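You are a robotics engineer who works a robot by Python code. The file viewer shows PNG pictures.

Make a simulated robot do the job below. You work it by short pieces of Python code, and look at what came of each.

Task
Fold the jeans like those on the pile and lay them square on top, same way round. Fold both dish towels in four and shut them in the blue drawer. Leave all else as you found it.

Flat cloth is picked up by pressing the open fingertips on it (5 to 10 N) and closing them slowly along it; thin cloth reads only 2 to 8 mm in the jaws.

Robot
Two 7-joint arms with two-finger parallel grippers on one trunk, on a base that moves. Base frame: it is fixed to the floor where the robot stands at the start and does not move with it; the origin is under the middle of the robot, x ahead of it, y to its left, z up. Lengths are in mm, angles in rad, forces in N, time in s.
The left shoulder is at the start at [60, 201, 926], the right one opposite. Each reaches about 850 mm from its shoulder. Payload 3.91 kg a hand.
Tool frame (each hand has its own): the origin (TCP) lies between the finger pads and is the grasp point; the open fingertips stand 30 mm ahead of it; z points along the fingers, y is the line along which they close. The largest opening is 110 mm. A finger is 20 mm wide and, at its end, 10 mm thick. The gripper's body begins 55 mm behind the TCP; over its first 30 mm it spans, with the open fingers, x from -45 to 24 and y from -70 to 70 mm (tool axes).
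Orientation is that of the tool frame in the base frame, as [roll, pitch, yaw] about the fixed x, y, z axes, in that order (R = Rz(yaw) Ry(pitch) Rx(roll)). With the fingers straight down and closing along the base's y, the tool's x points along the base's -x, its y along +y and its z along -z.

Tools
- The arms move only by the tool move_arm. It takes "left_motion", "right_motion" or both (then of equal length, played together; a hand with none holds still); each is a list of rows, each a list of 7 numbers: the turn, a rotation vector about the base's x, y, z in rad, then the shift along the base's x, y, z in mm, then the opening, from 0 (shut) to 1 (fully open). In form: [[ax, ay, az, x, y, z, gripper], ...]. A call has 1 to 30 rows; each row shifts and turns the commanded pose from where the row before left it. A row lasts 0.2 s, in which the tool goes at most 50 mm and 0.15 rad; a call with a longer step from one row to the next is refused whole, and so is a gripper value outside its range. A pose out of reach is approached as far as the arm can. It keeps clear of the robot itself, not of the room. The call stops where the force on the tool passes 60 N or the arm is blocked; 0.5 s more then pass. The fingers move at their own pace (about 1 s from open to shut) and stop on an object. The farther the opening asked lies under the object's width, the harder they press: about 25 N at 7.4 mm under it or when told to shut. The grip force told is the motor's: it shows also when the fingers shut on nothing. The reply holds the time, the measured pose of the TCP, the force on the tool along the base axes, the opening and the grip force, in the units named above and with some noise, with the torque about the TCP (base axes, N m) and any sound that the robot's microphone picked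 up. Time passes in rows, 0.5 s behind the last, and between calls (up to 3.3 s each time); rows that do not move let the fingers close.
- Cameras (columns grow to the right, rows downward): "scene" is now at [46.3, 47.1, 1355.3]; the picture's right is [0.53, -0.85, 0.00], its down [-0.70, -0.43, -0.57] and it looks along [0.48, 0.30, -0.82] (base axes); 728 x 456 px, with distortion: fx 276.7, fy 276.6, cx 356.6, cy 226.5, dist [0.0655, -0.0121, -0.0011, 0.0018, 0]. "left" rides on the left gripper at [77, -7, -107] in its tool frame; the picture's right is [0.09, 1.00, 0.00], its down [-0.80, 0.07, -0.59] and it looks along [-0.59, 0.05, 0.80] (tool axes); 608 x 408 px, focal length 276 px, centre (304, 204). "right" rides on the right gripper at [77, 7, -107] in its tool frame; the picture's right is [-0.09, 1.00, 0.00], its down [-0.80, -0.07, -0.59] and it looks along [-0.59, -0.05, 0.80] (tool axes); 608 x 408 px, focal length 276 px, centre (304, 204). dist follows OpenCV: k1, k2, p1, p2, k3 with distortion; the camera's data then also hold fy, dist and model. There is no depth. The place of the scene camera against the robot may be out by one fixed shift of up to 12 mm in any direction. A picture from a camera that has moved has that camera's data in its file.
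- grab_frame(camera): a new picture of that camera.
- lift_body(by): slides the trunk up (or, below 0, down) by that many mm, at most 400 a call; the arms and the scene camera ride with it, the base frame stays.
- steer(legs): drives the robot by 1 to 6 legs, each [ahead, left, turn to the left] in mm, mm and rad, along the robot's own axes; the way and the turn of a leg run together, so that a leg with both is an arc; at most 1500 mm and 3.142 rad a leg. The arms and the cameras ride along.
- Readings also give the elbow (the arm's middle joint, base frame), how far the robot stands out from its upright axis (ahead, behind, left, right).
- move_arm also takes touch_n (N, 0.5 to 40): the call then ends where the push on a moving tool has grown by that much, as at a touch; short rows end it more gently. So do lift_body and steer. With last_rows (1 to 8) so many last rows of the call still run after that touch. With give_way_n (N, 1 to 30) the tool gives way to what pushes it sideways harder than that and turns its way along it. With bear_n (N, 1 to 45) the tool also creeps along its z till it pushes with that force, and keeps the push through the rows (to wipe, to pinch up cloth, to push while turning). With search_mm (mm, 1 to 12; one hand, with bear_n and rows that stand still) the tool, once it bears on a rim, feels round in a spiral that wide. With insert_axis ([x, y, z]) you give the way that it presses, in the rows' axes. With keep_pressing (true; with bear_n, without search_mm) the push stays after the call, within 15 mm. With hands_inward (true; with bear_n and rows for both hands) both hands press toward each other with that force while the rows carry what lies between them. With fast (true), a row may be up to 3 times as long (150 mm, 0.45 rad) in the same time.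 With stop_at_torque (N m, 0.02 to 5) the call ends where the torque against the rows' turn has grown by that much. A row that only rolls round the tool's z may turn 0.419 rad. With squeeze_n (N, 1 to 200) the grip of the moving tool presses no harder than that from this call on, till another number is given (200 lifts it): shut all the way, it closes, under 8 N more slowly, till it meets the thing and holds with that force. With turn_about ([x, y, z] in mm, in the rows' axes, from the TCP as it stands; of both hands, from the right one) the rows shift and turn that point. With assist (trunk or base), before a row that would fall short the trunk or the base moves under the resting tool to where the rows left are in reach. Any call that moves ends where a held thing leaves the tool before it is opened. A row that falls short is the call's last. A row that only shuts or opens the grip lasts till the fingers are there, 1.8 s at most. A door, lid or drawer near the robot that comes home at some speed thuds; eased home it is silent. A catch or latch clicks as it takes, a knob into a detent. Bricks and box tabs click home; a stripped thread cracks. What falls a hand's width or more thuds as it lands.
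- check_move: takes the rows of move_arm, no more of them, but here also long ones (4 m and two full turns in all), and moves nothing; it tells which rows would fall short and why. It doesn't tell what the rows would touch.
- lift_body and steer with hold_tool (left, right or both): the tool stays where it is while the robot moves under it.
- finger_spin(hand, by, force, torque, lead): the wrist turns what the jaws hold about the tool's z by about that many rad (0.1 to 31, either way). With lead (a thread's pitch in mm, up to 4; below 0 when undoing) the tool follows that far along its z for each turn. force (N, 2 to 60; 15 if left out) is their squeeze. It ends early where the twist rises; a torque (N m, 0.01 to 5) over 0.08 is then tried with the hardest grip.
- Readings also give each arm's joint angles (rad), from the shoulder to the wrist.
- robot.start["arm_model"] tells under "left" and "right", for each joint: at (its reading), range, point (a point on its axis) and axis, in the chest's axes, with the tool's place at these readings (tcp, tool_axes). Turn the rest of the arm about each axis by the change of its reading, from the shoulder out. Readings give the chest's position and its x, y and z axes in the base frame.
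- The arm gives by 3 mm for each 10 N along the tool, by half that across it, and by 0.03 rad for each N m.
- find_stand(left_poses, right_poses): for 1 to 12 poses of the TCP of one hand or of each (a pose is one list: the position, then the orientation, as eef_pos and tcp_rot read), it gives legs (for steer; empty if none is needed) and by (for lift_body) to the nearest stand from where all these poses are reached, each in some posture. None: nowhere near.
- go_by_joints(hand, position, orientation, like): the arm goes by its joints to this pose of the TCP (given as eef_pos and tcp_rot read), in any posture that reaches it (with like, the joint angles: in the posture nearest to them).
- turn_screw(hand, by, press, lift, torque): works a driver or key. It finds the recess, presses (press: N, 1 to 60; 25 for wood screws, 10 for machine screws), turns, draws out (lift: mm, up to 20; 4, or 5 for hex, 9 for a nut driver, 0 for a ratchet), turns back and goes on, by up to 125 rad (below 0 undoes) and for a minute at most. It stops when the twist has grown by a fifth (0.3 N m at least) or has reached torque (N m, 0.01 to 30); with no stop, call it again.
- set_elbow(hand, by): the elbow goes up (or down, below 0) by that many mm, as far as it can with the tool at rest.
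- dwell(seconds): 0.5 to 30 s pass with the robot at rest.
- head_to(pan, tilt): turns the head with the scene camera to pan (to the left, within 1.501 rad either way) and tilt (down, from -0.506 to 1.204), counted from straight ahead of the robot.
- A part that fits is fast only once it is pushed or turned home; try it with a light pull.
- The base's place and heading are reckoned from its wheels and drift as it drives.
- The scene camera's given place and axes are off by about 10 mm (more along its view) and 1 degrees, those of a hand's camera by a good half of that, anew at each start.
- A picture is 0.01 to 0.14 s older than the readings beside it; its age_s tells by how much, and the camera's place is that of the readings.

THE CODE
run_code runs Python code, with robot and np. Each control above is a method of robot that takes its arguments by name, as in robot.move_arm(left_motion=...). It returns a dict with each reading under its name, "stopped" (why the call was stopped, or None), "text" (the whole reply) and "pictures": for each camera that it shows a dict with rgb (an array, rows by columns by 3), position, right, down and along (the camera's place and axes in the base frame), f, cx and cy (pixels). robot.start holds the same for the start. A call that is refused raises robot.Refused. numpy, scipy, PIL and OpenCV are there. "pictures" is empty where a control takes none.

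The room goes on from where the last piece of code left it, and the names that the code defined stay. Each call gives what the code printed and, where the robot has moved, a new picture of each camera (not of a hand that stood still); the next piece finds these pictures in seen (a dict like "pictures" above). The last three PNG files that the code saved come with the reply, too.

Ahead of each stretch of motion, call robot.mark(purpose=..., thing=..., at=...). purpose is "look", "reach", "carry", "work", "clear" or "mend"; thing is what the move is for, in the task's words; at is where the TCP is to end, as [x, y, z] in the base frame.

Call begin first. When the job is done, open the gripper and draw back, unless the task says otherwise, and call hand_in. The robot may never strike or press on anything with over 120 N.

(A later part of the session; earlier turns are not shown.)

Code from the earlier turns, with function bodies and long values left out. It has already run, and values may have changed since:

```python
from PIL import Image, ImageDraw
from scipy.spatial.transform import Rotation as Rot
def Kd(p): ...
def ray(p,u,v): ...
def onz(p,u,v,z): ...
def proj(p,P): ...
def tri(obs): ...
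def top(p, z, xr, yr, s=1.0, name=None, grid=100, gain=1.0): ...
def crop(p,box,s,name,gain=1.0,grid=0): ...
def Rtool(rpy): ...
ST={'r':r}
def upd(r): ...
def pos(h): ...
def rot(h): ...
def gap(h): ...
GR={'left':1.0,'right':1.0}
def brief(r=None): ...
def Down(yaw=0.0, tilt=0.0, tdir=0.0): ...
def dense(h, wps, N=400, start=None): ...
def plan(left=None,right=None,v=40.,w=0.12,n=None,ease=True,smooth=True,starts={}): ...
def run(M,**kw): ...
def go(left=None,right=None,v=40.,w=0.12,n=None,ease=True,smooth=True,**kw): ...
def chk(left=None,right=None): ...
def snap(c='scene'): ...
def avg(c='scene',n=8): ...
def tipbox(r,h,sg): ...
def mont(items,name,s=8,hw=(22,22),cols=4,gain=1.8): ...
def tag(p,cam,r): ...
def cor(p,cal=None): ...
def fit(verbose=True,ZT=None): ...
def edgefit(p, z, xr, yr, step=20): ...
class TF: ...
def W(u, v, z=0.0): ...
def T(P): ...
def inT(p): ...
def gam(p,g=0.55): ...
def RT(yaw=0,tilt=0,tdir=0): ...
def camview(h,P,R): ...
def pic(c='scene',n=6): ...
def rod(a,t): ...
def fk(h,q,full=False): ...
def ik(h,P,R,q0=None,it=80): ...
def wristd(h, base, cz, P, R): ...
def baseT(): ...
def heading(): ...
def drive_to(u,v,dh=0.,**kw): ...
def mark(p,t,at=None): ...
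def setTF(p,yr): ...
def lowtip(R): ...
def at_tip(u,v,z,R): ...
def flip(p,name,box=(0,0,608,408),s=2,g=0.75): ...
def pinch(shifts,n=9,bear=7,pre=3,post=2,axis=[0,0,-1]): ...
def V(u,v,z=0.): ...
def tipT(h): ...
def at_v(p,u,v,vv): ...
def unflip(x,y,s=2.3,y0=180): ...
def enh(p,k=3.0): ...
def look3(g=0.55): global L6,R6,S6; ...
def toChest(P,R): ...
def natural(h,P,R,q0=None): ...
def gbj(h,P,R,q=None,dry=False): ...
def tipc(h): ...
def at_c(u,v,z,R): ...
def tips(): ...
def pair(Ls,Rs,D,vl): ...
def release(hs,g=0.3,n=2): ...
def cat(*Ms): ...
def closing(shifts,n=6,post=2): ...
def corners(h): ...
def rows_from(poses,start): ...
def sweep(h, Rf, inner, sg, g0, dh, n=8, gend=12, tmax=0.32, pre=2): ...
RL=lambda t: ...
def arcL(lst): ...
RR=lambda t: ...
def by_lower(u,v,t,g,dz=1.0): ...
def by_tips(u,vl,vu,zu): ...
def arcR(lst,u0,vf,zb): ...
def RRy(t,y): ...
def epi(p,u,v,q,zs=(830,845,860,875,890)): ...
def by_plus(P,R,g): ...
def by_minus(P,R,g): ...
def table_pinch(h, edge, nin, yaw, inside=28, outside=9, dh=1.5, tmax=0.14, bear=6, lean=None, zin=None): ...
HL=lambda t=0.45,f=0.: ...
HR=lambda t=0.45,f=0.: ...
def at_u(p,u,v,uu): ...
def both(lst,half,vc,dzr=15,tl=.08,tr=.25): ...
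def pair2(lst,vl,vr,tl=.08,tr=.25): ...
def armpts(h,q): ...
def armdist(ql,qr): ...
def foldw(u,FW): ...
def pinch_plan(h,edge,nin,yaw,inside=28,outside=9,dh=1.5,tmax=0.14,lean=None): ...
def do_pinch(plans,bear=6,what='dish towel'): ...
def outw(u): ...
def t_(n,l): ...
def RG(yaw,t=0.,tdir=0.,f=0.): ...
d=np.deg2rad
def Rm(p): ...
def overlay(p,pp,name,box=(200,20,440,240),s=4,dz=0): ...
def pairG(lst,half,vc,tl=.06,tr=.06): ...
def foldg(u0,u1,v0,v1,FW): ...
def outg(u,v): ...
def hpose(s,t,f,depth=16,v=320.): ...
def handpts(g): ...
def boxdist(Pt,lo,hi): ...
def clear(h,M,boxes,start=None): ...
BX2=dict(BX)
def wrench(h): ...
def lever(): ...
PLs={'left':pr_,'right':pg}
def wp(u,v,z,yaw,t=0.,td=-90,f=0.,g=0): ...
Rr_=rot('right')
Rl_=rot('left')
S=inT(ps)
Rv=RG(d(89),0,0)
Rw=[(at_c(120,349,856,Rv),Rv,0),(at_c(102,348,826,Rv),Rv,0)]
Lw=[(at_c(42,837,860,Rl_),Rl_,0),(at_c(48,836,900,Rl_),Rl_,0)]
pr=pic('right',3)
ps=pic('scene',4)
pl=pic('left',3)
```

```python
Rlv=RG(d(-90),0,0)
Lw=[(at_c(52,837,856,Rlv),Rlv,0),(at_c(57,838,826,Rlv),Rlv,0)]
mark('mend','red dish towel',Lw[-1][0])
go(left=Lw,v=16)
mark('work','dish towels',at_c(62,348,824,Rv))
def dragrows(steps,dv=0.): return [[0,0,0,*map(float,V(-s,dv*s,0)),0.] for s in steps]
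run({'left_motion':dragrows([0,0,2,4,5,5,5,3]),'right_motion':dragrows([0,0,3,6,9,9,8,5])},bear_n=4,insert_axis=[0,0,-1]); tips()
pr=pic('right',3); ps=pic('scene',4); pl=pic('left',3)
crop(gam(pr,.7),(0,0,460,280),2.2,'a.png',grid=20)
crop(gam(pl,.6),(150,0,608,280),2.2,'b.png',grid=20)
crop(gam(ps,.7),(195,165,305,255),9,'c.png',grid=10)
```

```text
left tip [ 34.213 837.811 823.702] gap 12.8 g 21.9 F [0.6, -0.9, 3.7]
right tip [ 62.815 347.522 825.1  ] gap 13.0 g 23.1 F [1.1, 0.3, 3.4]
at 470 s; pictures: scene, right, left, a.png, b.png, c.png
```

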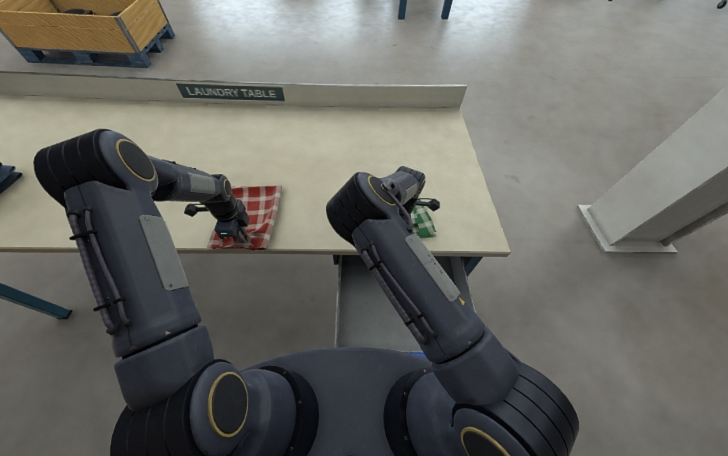

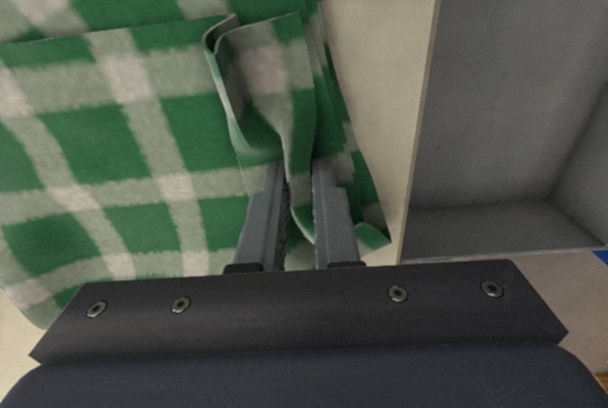

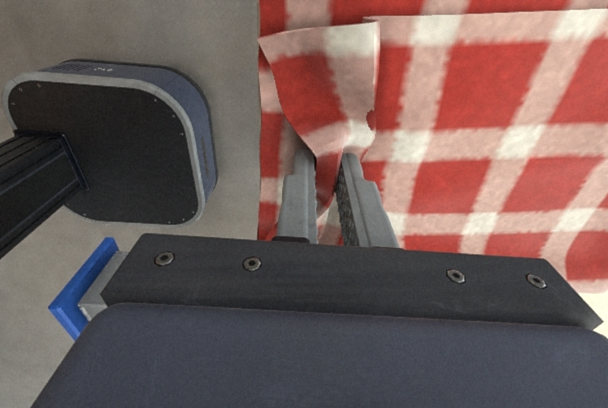

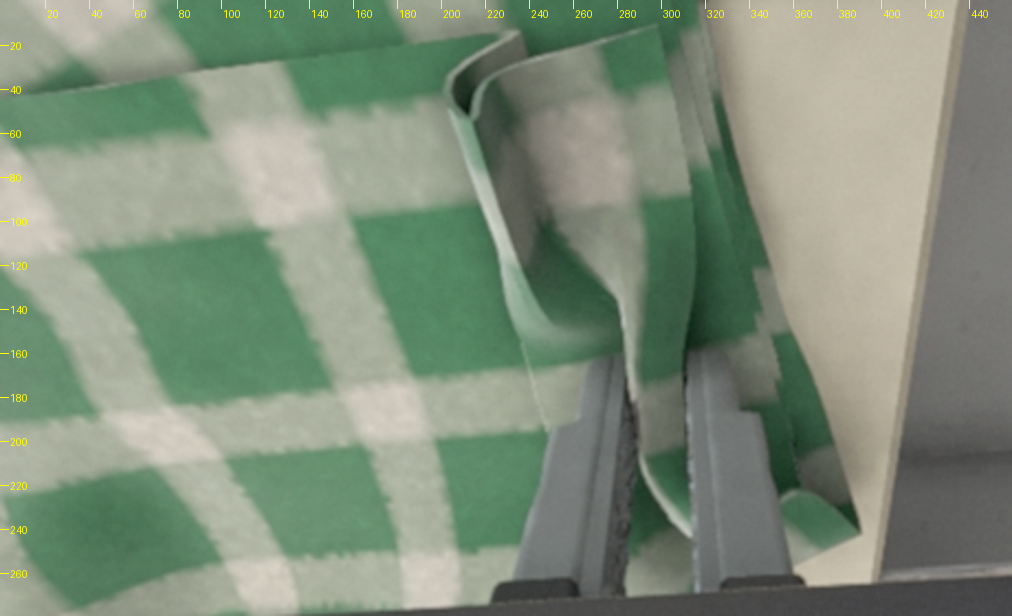

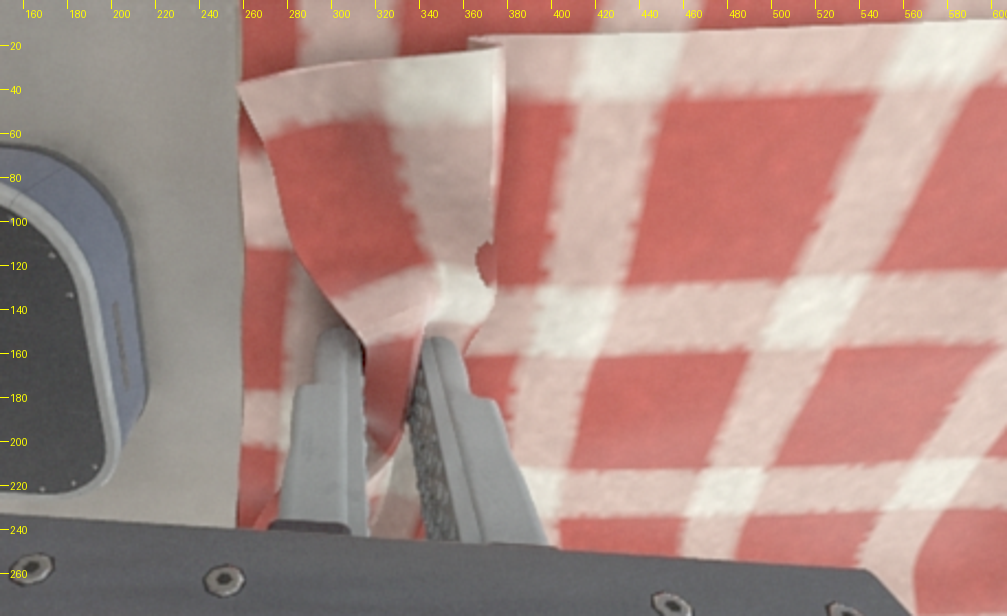

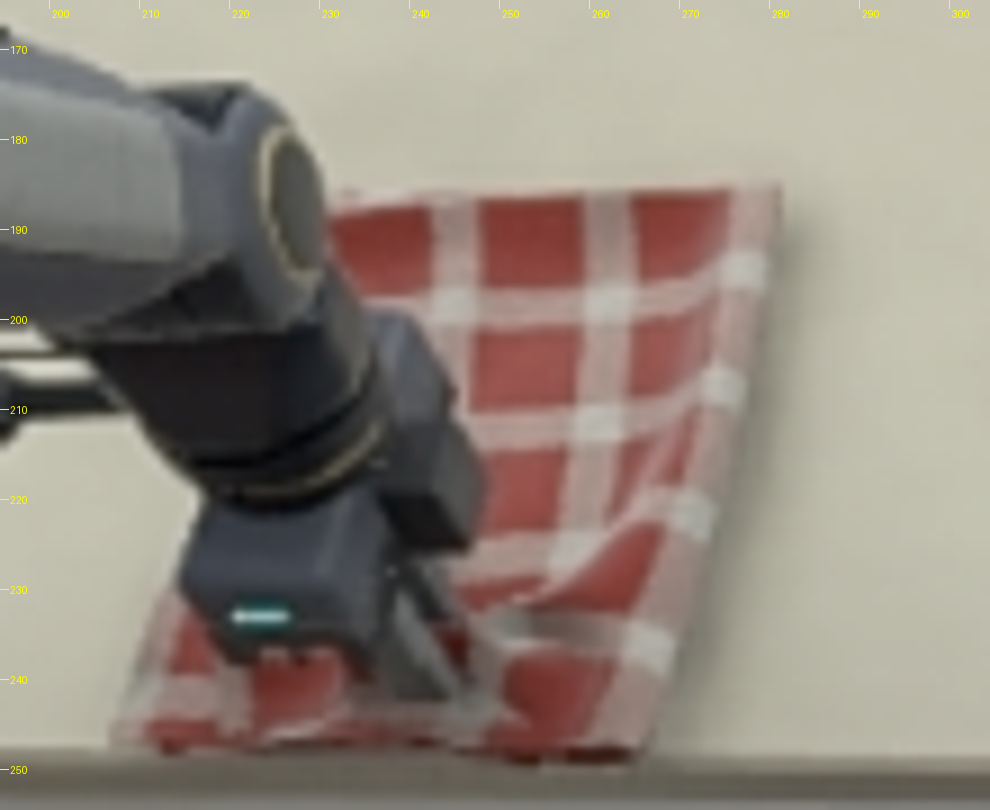

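```python
def clampposes(h,v,yaw,zI,uI=8.):
    sg=1 if h=='left' else -1      # side (tool y) of the inner finger
    out=[]
    def P(g,th,u=uI,z=zI):
        R=RG(d(yaw),0,0,th); return W(u,v,z)-R.apply([0,sg*g/2,30]),R
    return P
PLf=clampposes('left',838,-90,823.0); PRf=clampposes('right',347.5,90,824.3)
print(T(PLf(12.8,0)[0]),T(PRf(13,0)[0]))
chk([(*PLf(12.8,0),0),(*PLf(62,.1),.56),(*PLf(62,.6),.56),(*PLf(62,1.08),.56),(*PLf(4,1.08,-2,826),0)],[(*PRf(13,0),0),(*PRf(62,.1),.56),(*PRf(62,.6),.56),(*PRf(62,1.08),.56),(*PRf(4,1.08,-2,826),0)])
mark('work','dish towels',PRf(13,0)[0])
run({'left_motion':dragrows([2,4,5,5,5,5,4,2.5]),'right_motion':dragrows([4,8,10,10,10,9,6.5,3.5])},bear_n=4,insert_axis=[0,0,-1]); tips(); print(corners('left'),corners('right'))
pr=pic('right',3); ps=pic('scene',4); pl=pic('left',3)
crop(gam(pr,.7),(0,0,460,280),2.2,'a.png',grid=20)
crop(gam(pl,.6),(150,0,608,280),2.2,'b.png',grid=20)
```

```text
[  1.6 838.  853. ] [  1.5 347.5 854.3]
every row is in reach
left tip [  1.413 837.655 823.503] gap 13.0 g 22.3 F [0.4, -1.2, 3.8]
right tip [  2.068 347.953 824.9  ] gap 13.0 g 22.8 F [1.3, 0.7, 3.8]
{'+': [array([  7.9, 827.6, 823.6]), array([  7.9, 847.6, 823.6]), array([ 17.9, 827.6, 823.7]), array([ 17.9, 847.6, 823.7])], '-': [array([ -5.1, 827.7, 823.4]), array([ -5.1, 847.7, 823.4]), array([-15.1, 827.7, 823.3]), array([-15.1, 847.7, 823.3])]} {'+': [array([ -4.3, 358. , 824.9]), array([ -4.5, 338. , 824.9]), array([-14.3, 358.1, 824.9]), array([-14.5, 338.1, 824.9])], '-': [array([  8.7, 357.9, 824.9]), array([  8.5, 337.9, 824.9]), array([ 18.7, 357.8, 824.9]), array([ 18.5, 337.8, 824.9])]}
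at 472 s; pictures: scene, right, left, a.png, b.png
```

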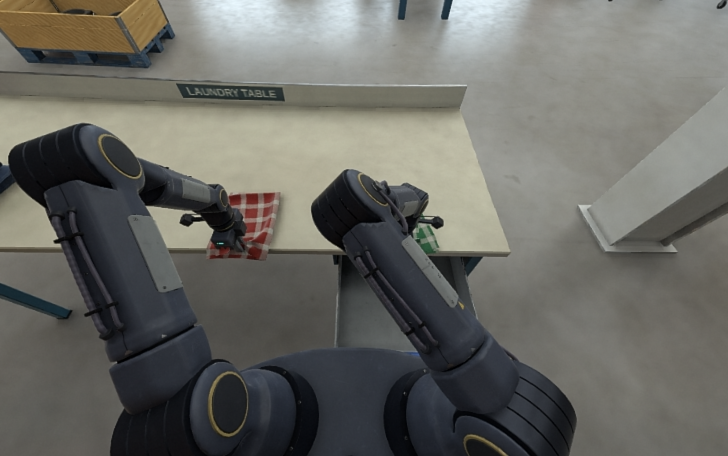

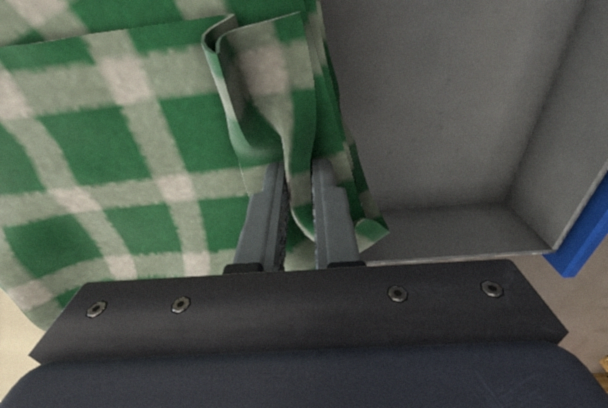

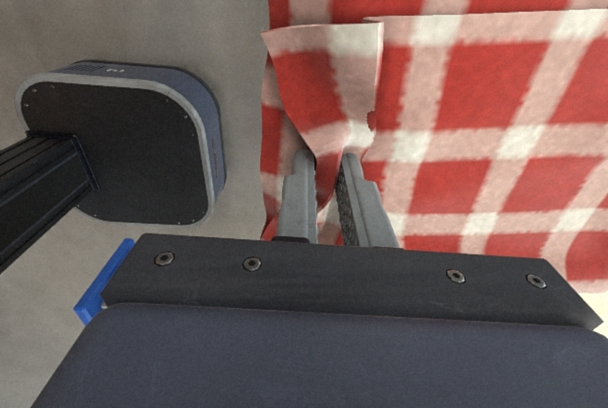

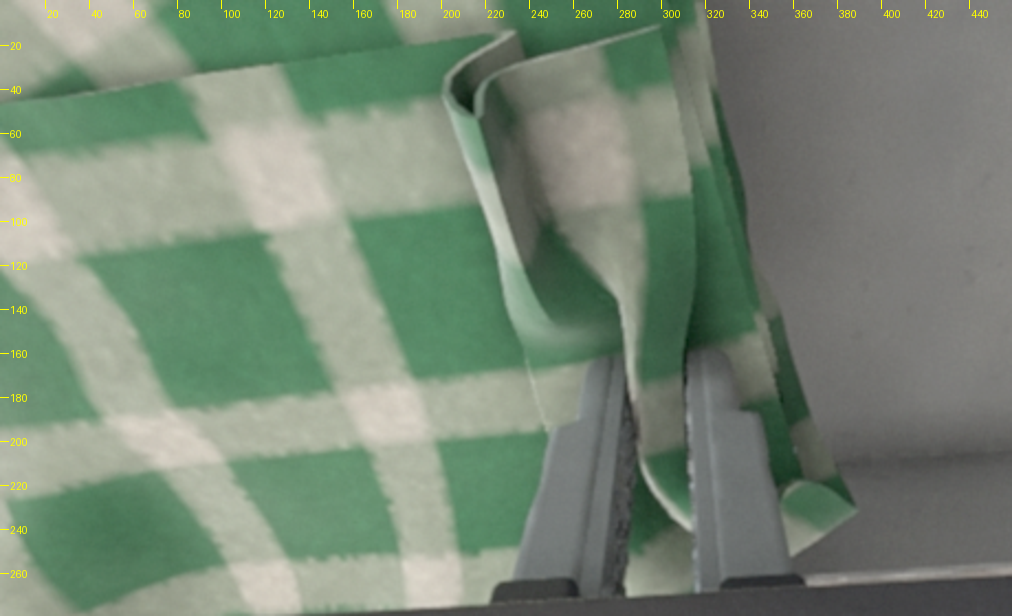

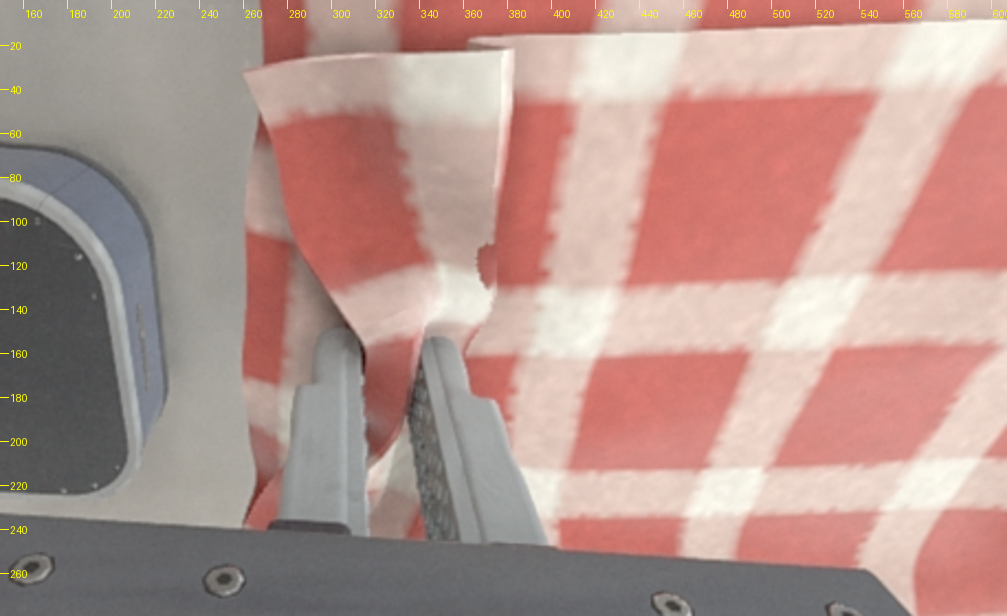

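```python
def inner_pt(h):
    sg=1 if h=='left' else -1
    return pos(h)+rot(h).apply([0,sg*gap(h)/2,30])
IP={h:inner_pt(h) for h in PLs}; RP={h:rot(h) for h in PLs}
def pivot(h,g,th,du=0.,dz=0.):
    sg=1 if h=='left' else -1
    R=Rot.from_rotvec(V(0,-1,0)*th)*RP[h]
    return IP[h]+V(du,0,dz)-R.apply([0,sg*g/2,30]),R
gc=[20,28,36,44,52,58,62,62,62,62,62,62,62,62]
ga=[13,17,25,33,41,49,56,61,62,62,62,62,62,62]
th=[0,0,0,0,.04,.12,.24,.37,.5,.63,.76,.89,1.0,1.06]
M={h+'_motion':rows_from([(*pivot(h,a,t),c/110) for c,a,t in zip(gc,ga,th)],(pos(h),rot(h))) for h in PLs}
print(robot.check_move(**M)['text'], clear('right',M,{k:BX2[k] for k in ('panel','wallL','wallR','apron')}))
print(pivot('right',62,1.06)[1].as_matrix()[:,2])
```

```text
every row is in reach {'panel': np.float64(110.1), 'wallL': np.float64(129.2), 'wallR': np.float64(148.7), 'apron': np.float64(36.6)}
[ 0.872 -0.04  -0.487]
at 472 s; pictures: scene
```

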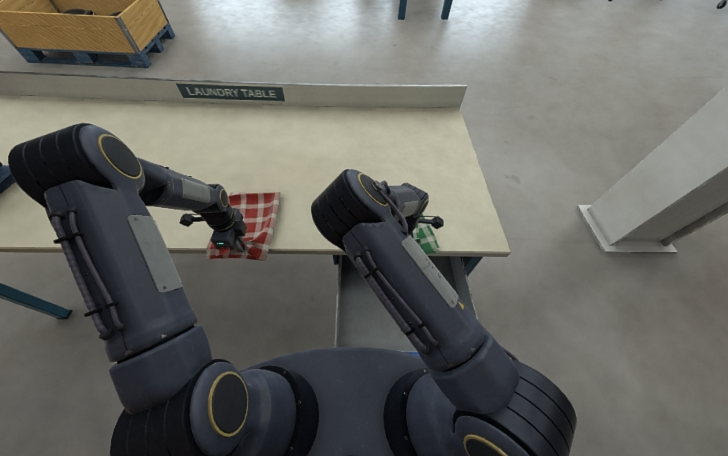

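```python
mark('reach','dish towels',pivot('right',62,1.06)[0])
run(M); GR['left']=GR['right']=62/110; brief(); print(corners('left'),corners('right'))
pr=pic('right',3); ps=pic('scene',4); pl=pic('left',3)
crop(gam(pr,.6),(60,0,480,280),2.4,'a.png',grid=20)
crop(gam(pl,.6),(150,0,570,280),2.4,'b.png',grid=20)
```

```text
t 476.2 stopped: None | base [-53.2, 527.8, -0.037] chest z 1143.9
  left [430.6, 858.4, 810.0] [2.07, 0.002, 1.525] F [-0.8, -0.6, 2.5] gap 63.0 g 1.1 elb [283.0, 925.0, 1214.0]
  right [408.4, 369.2, 811.5] [-2.082, 0.007, -1.625] F [-0.7, -0.2, 1.7] gap 62.7 g 0.5 elb [169.0, 614.0, 1106.0]
  >> left joints allow a turn about the tool's z of [1.92, -6.283]
  >> right joints allow a turn about the tool's z of [6.283, -2.618]
{'+': [array([  7.6, 827.7, 823.3]), array([  7.6, 847.7, 823.3]), array([ 12.4, 827.8, 832.1]), array([ 12.4, 847.8, 832.1])], '-': [array([-22.6, 827.6, 768. ]), array([-22.6, 847.6, 768. ]), array([-27.4, 827.6, 759.2]), array([-27.4, 847.6, 759.2])]} {'+': [array([-22.8, 358.2, 769.6]), array([-23. , 338.2, 769.4]), array([-27.7, 358.3, 760.8]), array([-27.9, 338.3, 760.7])], '-': [array([  7.9, 357.6, 824.2]), array([  7.7, 337.6, 824.1]), array([ 12.8, 357.5, 833. ]), array([ 12.6, 337.5, 832.8])]}
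at 476 s; pictures: scene, right, left, a.png, b.png
```

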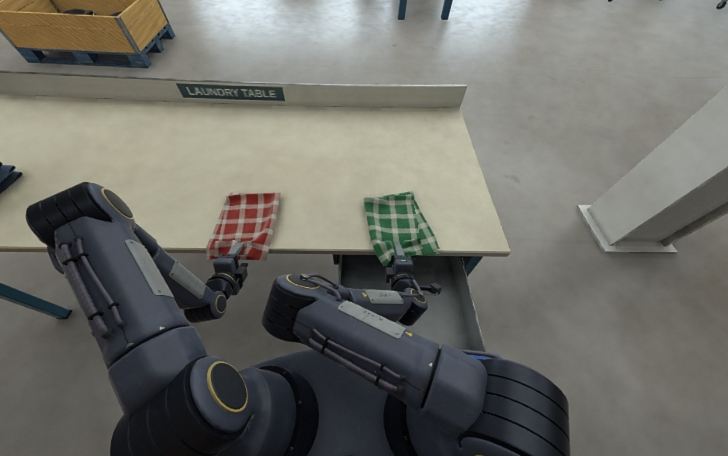

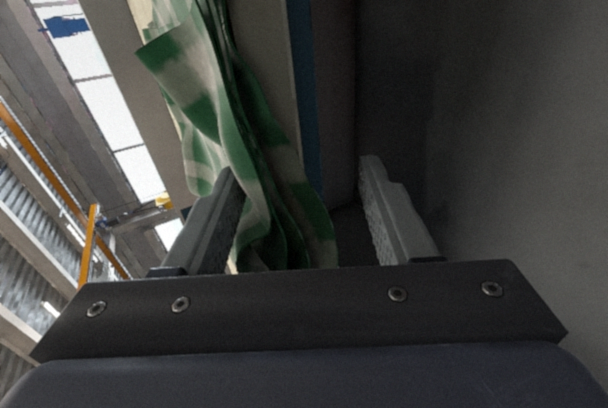

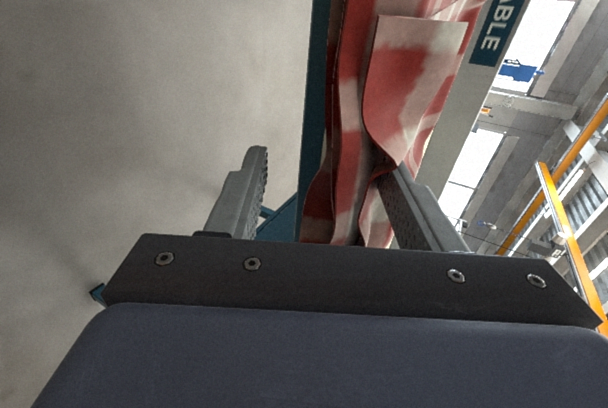

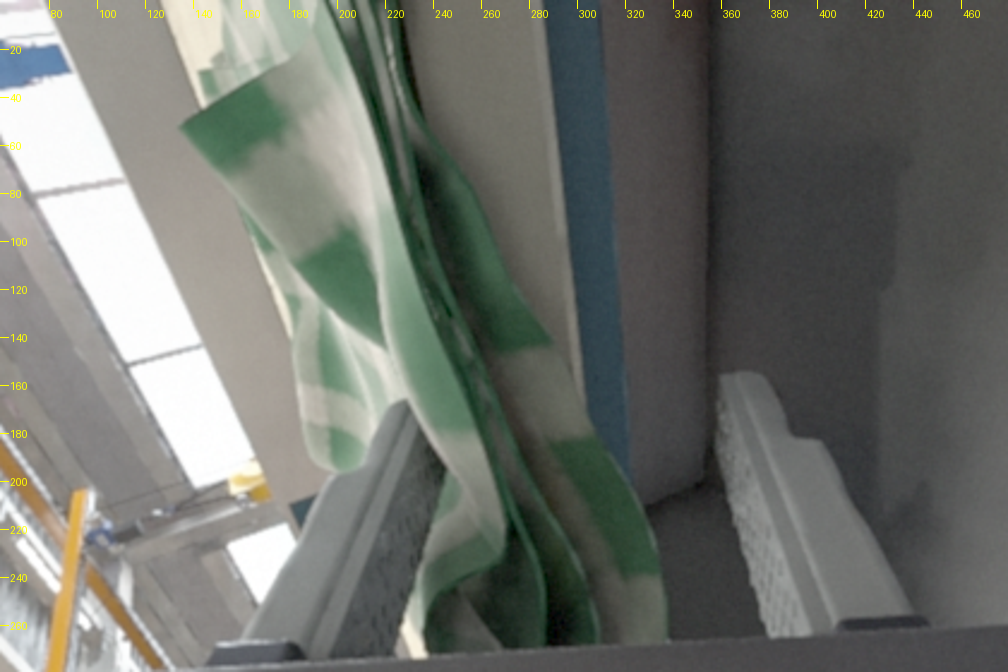

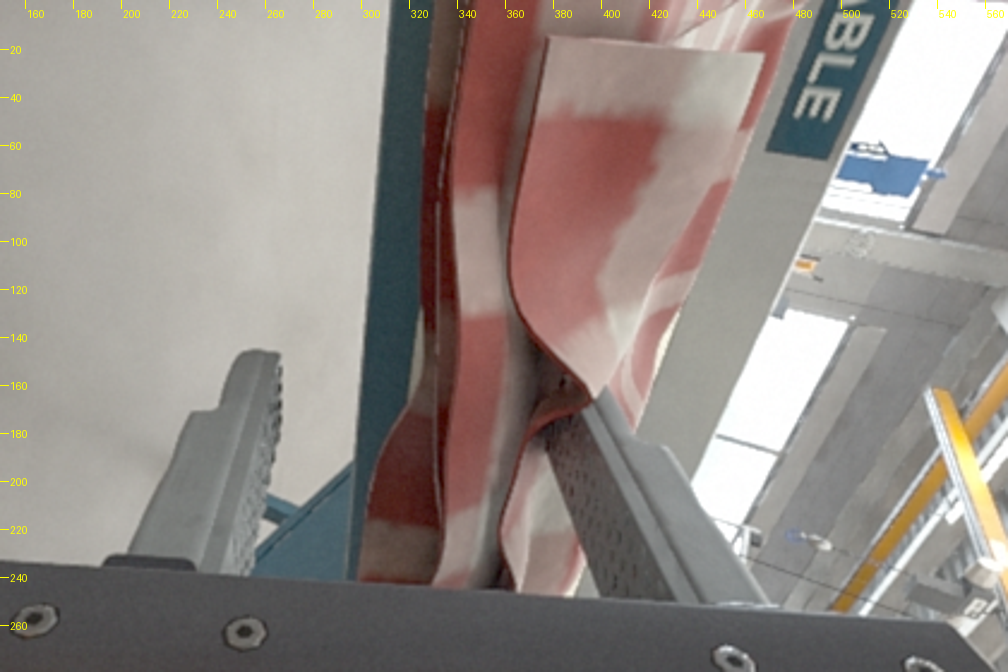

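```python
ps=pic('scene',8); pl=pic('left',6)
crop(gam(ps,.6),(198,215,288,275),11,'a.png',grid=10)
I=crop(gam(pl,.55),(310,90,470,255),6,'b.png',grid=10); D=ImageDraw.Draw(I); PL=inT(pl)
for du,col in ((0,'yellow'),(-10,'cyan'),(-20,'magenta'),(-30,'lime'),(-40,'red')):
    uv=proj(PL,[[7.6+du,v,823.5] for v in (808,818,828,838,848,858,868)])
    pts=[((a+.5-310)*6,(b+.5-90)*6) for a,b in uv]; D.line(pts,fill=col,width=1)
    for x,y in pts: D.ellipse([x-2,y-2,x+2,y+2],fill=col)
I.save('b.png')
crop(gam(ps,.6),(355,185,450,275),10,'c.png',grid=10)
```

```text
at 476 s; pictures: a.png, b.png, c.png
```

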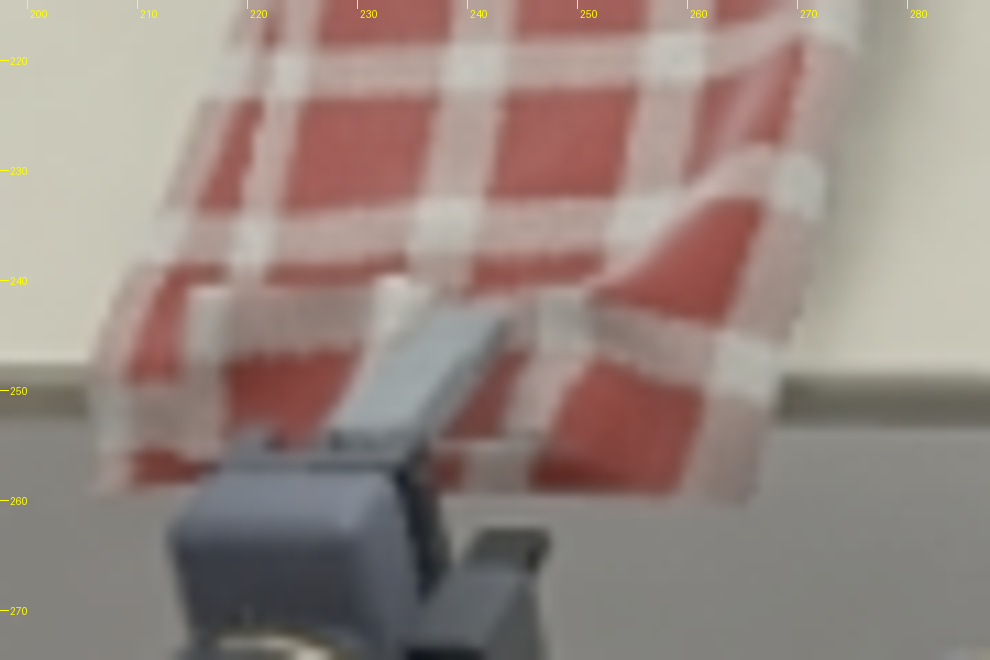

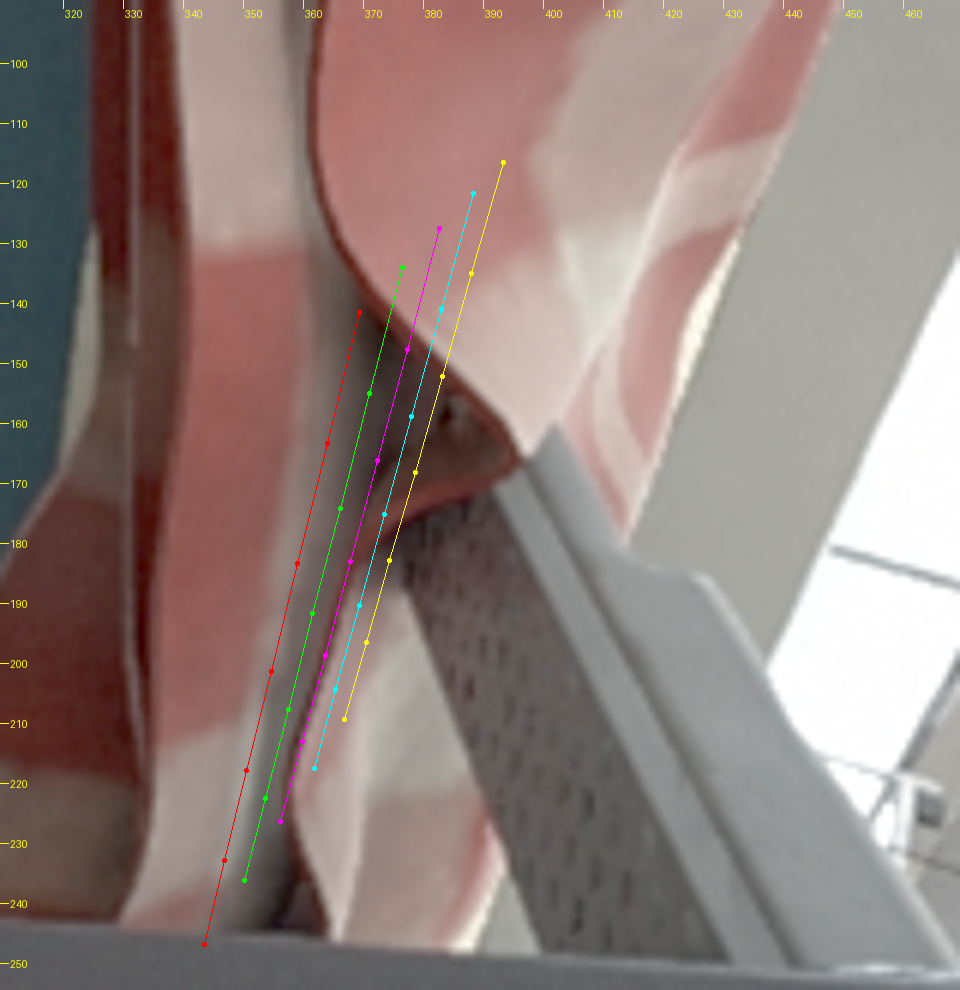

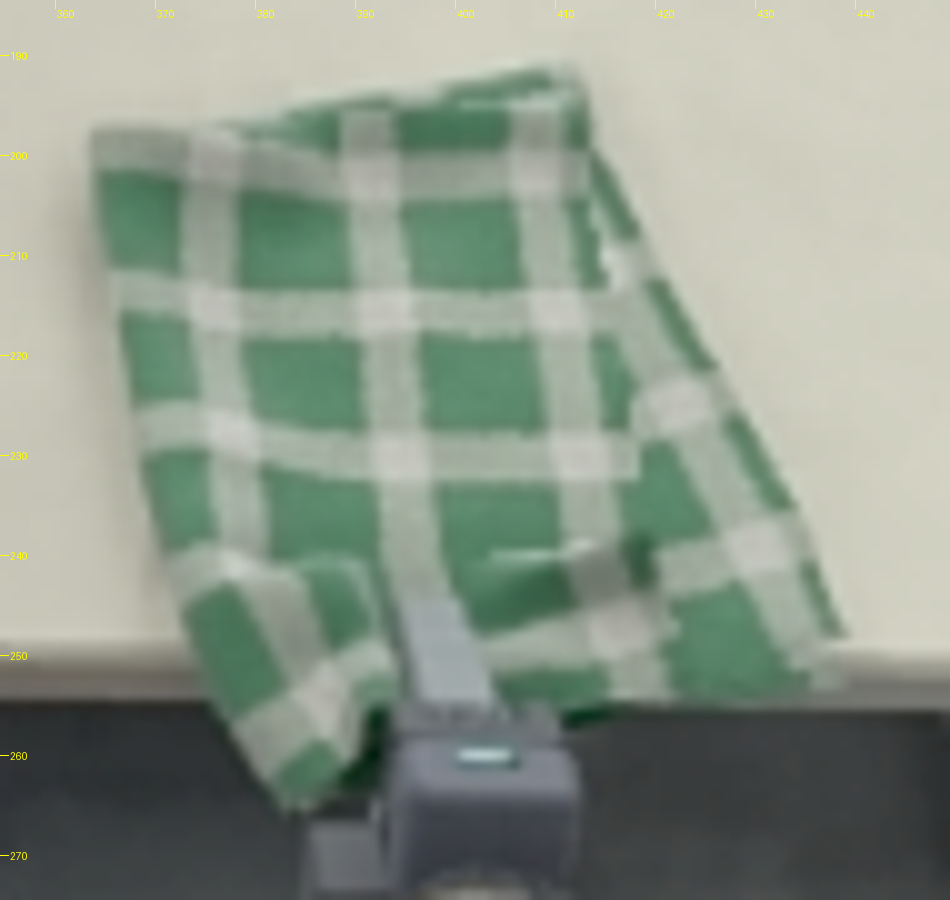

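```python
top(inT(gam(ps,.7)),824,(-80,300),(160,500),2.7,'a.png',20)
top(inT(gam(ps,.7)),824,(-80,300),(680,1000),2.7,'b.png',20)
pr=pic('right',5); flip(pr,'c.png',(240,130,560,408),3,.55)
```

```text
at 476 s; pictures: a.png, b.png, c.png
```

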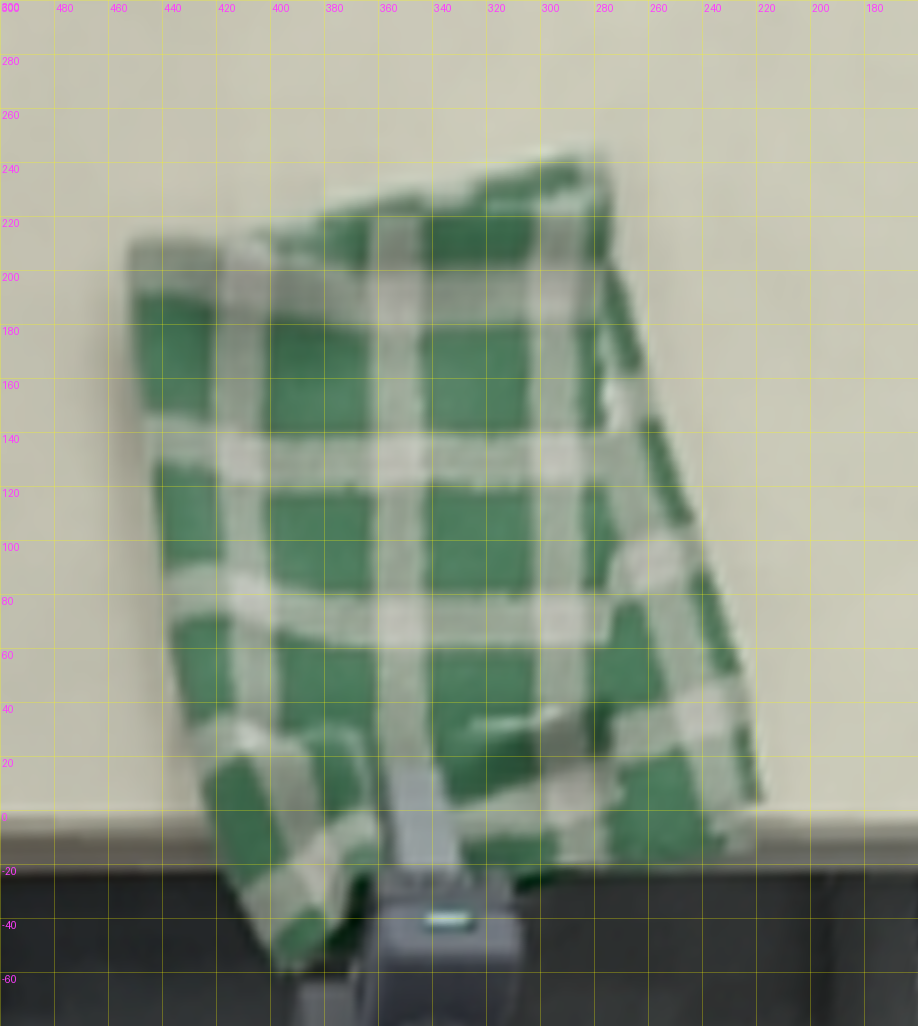

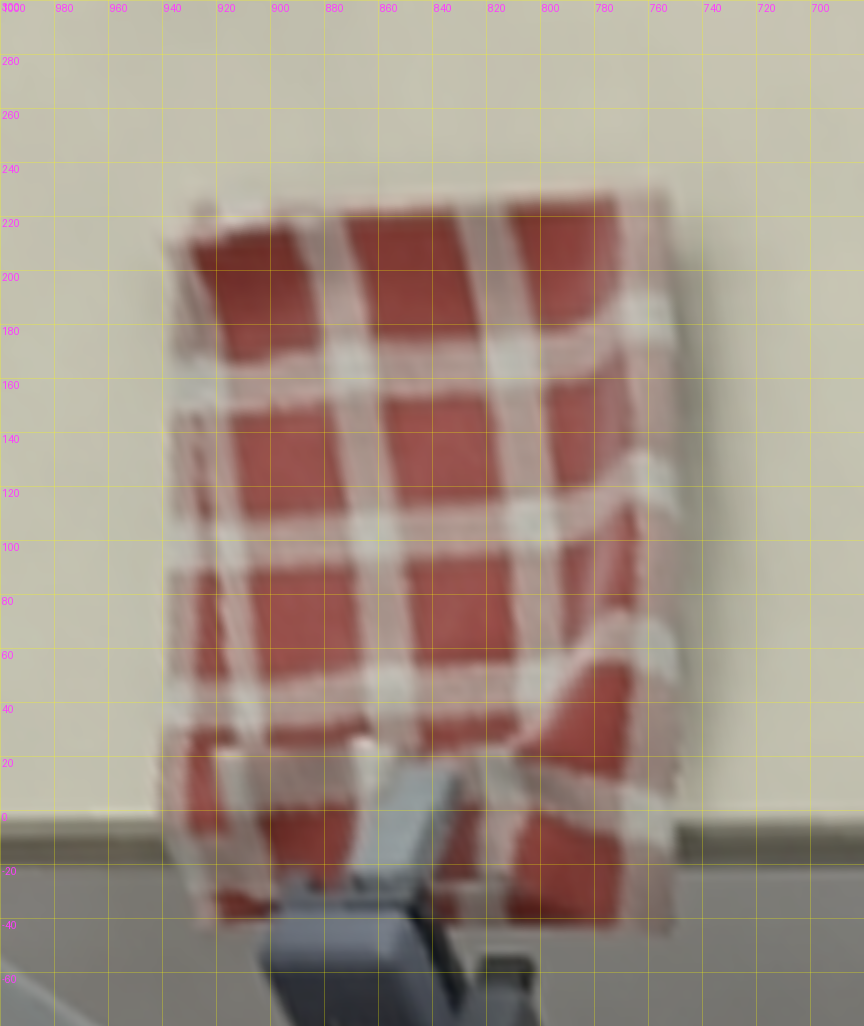

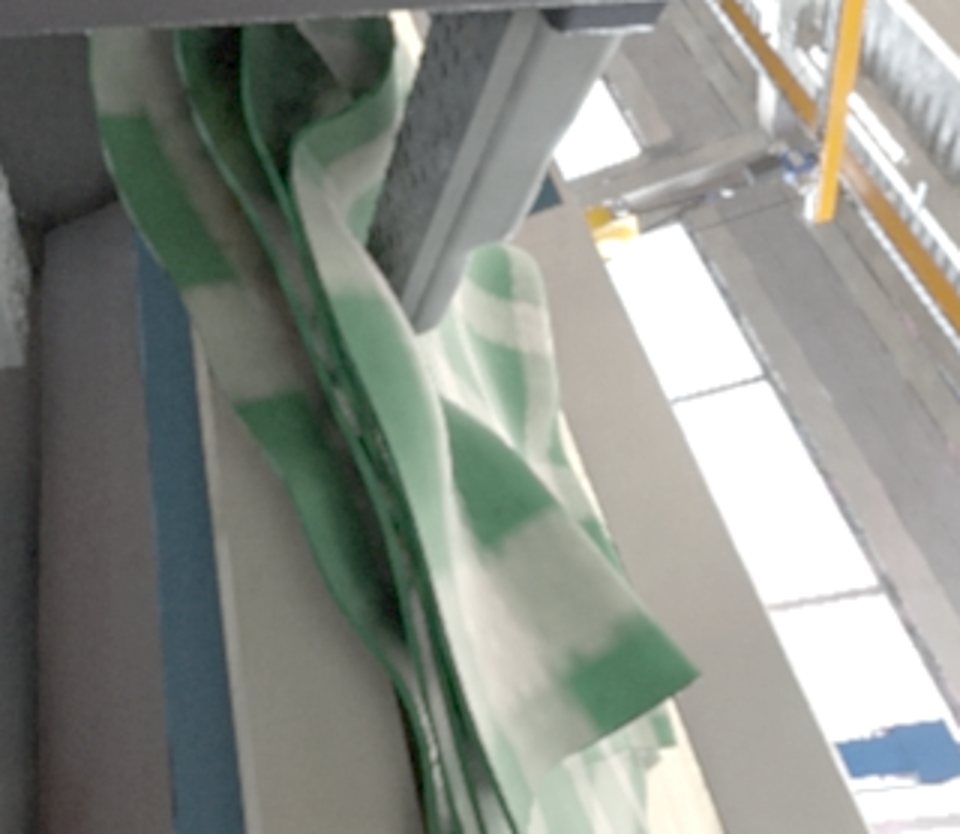

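```python
IPl=inner_pt('left'); Rl=rot('left')
def piv2(g,du,dz): return IPl+V(du,0,dz)-Rl.apply([0,g/2,30]),Rl
gc=[52,42,32,22,13,5,0,0,0,0]
ga=[58,49,39,29,20,12,6,4,4,4]
du=[0,0,-.5,-2,-4,-6.5,-8.5,-9.5,-9.5,-9.5]; dz=[0,0,0,0,0,.3,1,2,2.3,2.3]
ML=rows_from([(*piv2(a,x,z),c/110) for c,a,x,z in zip(gc,ga,du,dz)],(pos('left'),Rl))
Pr=pos('right'); Rr=rot('right')
r1=HR(.15,.85)
MR=plan(right=[(Pr+V(-4,0,6),Rr,.56),(Pr+V(-55,-6,22),Rr,.56),(at_c(-95,300,860,r1),r1,.45)],n=10)['right_motion']
M={'left_motion':ML,'right_motion':MR}
print(robot.check_move(**M)['text'], clear('right',M,{k:BX2[k] for k in ('panel','wallL','wallR','apron')}))
```

```text
right hand would fall short: row 7 (row 7: the arm would meet the robot's body; short by 11.0 mm and 0.035 rad; another posture of the arm reaches the last pose; with assist the robot looks for a place from which the rows are in reach) {'panel': np.float64(93.6), 'wallL': np.float64(131.6), 'wallR': np.float64(152.5), 'apron': np.float64(51.8)}
at 476 s; pictures: scene
```

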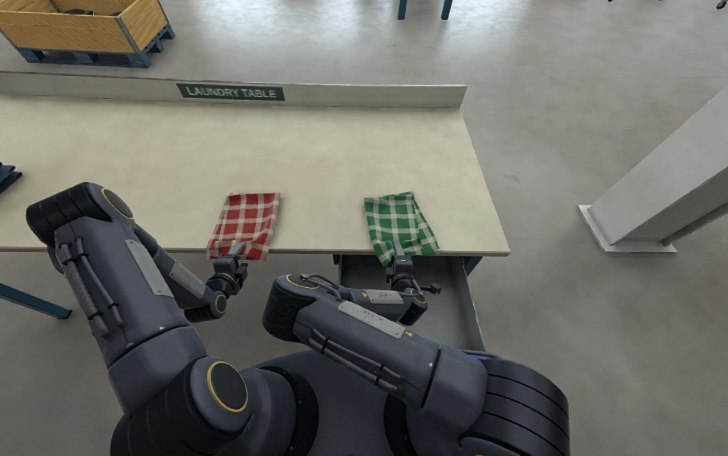

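```python
Rw=[(*pivot('right',62,.95,-2,4),.56),(*pivot('right',62,.55,-6,9),.56),(*pivot('right',62,.25,-8,30),.56),(at_c(-25,320,950,HR(0,.1)),HR(0,.1),.4)]
MR=plan(right=Rw,n=12,v=30)['right_motion']
M={'left_motion':ML+[[0,0,0,0,0,0,0.]]*(len(MR)-len(ML)),'right_motion':MR}
print(len(MR),robot.check_move(**M)['text'], clear('right',M,{k:BX2[k] for k in ('panel','wallL','wallR','apron')}))
```

```text
12 every row is in reach {'panel': np.float64(119.1), 'wallL': np.float64(133.9), 'wallR': np.float64(154.9), 'apron': np.float64(46.3)}
at 476 s; pictures: scene
```

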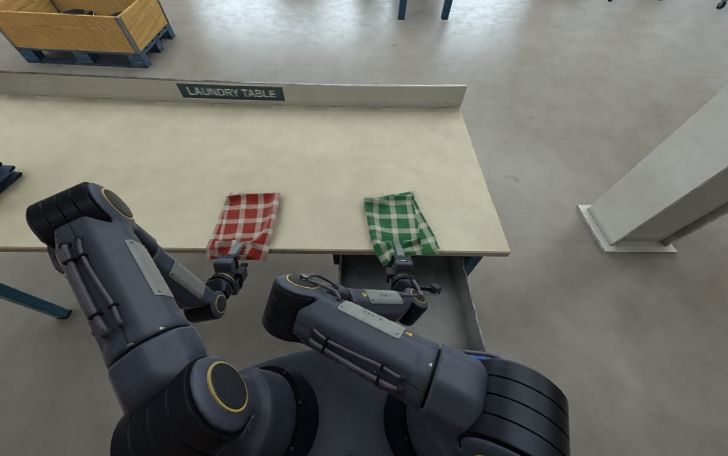

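```python
mark('work','red dish towel',piv2(4,-9.5,2.3)[0])
run(M); GR['left']=0; GR['right']=.4; brief()
pl=pic('left',4); ps=pic('scene',4); pr=pic('right',3)
crop(gam(pl,.55),(220,0,520,260),3.3,'b.png',grid=20)
crop(gam(pr,.6),(0,0,460,280),2.2,'a.png',grid=20)
tgt=(at_c(10,215,960,HR(.15,.1)),HR(.15,.1))
gbj('right',*tgt,dry=True); print(ST['r']['right_joint angles'])
```

```text
t 479.9 stopped: None | base [-53.2, 527.8, -0.037] chest z 1144.5
  left [435.6, 857.3, 838.0] [2.072, -0.002, 1.525] F [-0.3, -1.0, 4.4] gap 4.6 g 25.0 elb [277.0, 920.0, 1244.0]
  right [413.4, 341.3, 978.8] [-3.042, 0.007, -1.62] F [-0.1, 0.4, -0.3] gap 45.4 g 0.0 elb [200.0, 222.0, 1400.0]
  >> left joints allow a turn about the tool's z of [2.618, -6.283]
  >> right joints allow a turn about the tool's z of [5.411, -2.443]
[ 0.2    0.599  0.015  1.666 -0.272  0.758 -1.594] [array([-29., 319., 980.]), array([-22., 302., 980.]), array([-16., 284., 981.]), array([-10., 267., 983.]), array([ -4., 248., 985.]), array([  2., 230., 987.]), array([  7., 211., 990.])]
[-0.005, 0.637, 0.147, 1.855, -0.702, 0.719, -0.908]
at 480 s; pictures: scene, right, left, b.png, a.png
```

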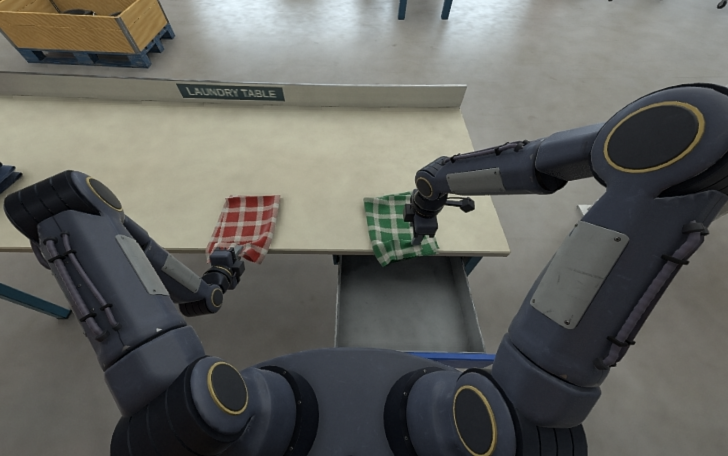

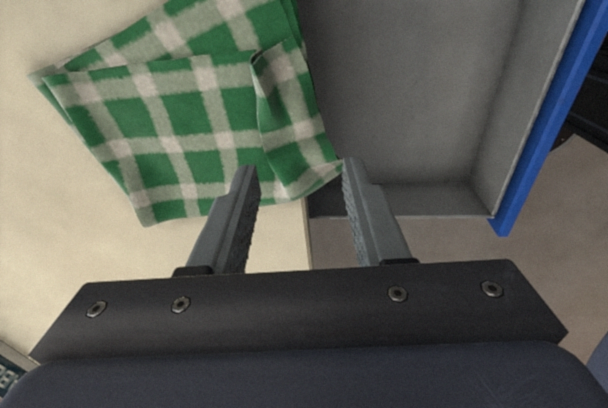

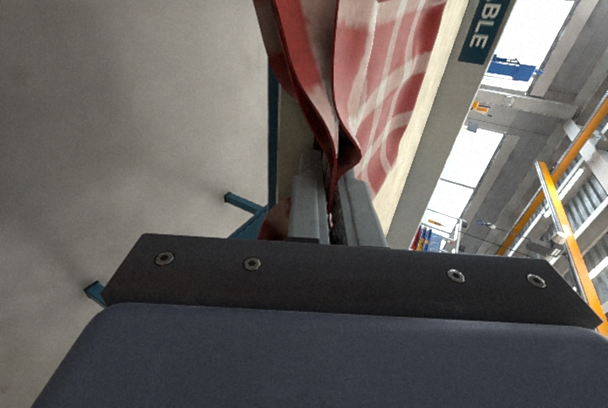

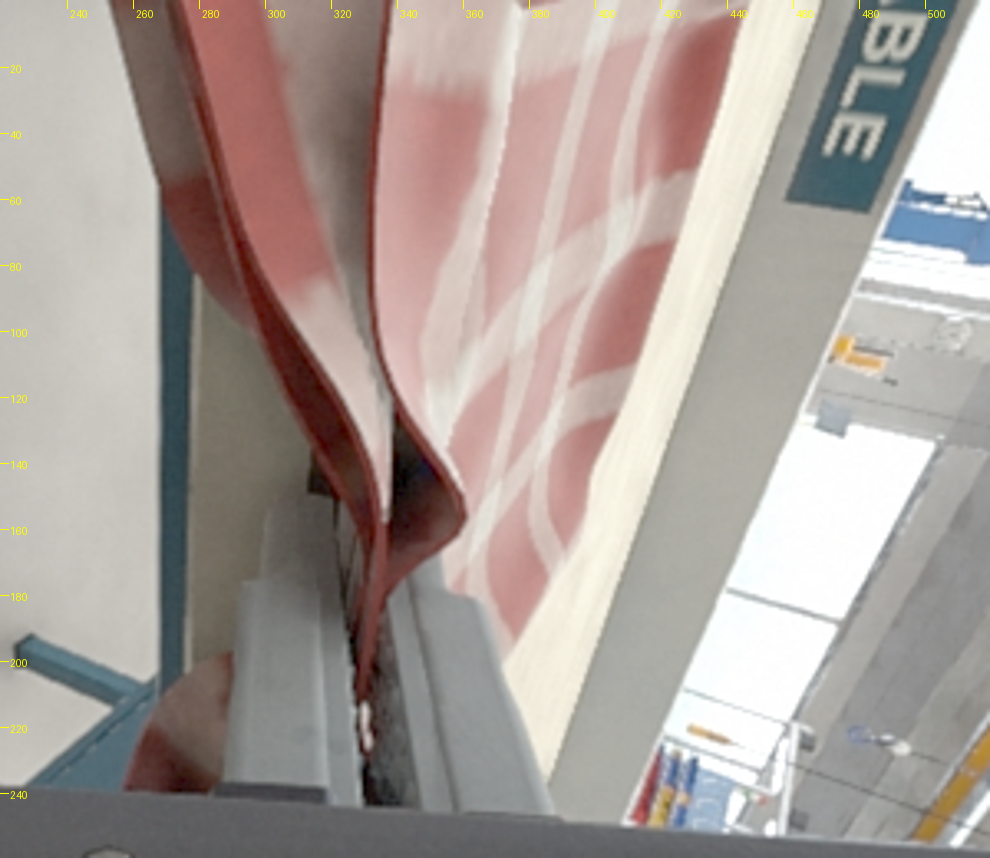

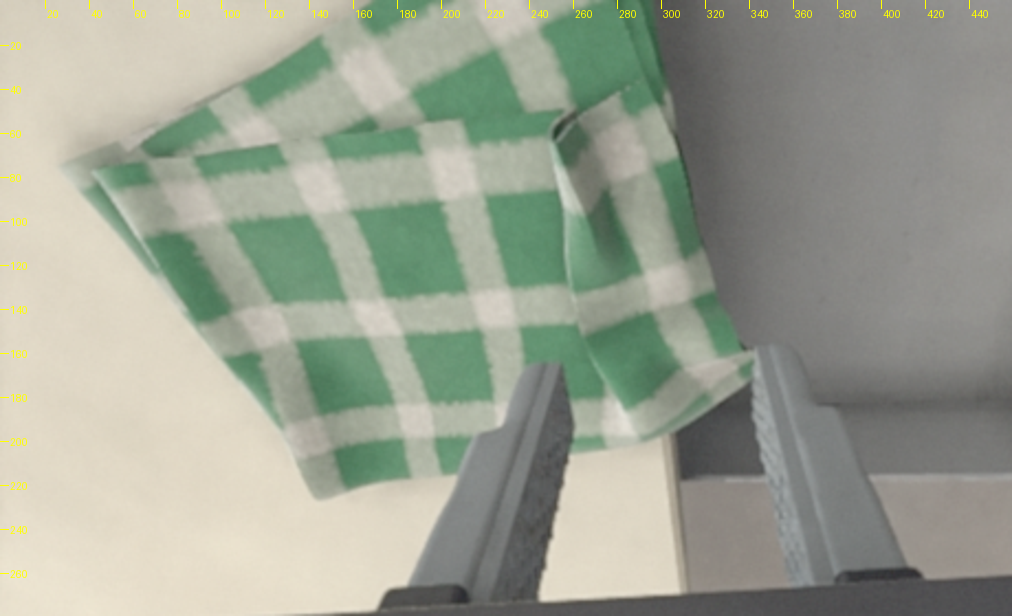

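```python
PR=inT(pr); S=inT(ps)
crop(gam(pr,.5),(300,0,608,260),3.2,'a.png',grid=20)
crop(gam(ps,.5),(320,245,510,365),5.2,'b.png',grid=10)
```

```text
at 480 s; pictures: a.png, b.png
```

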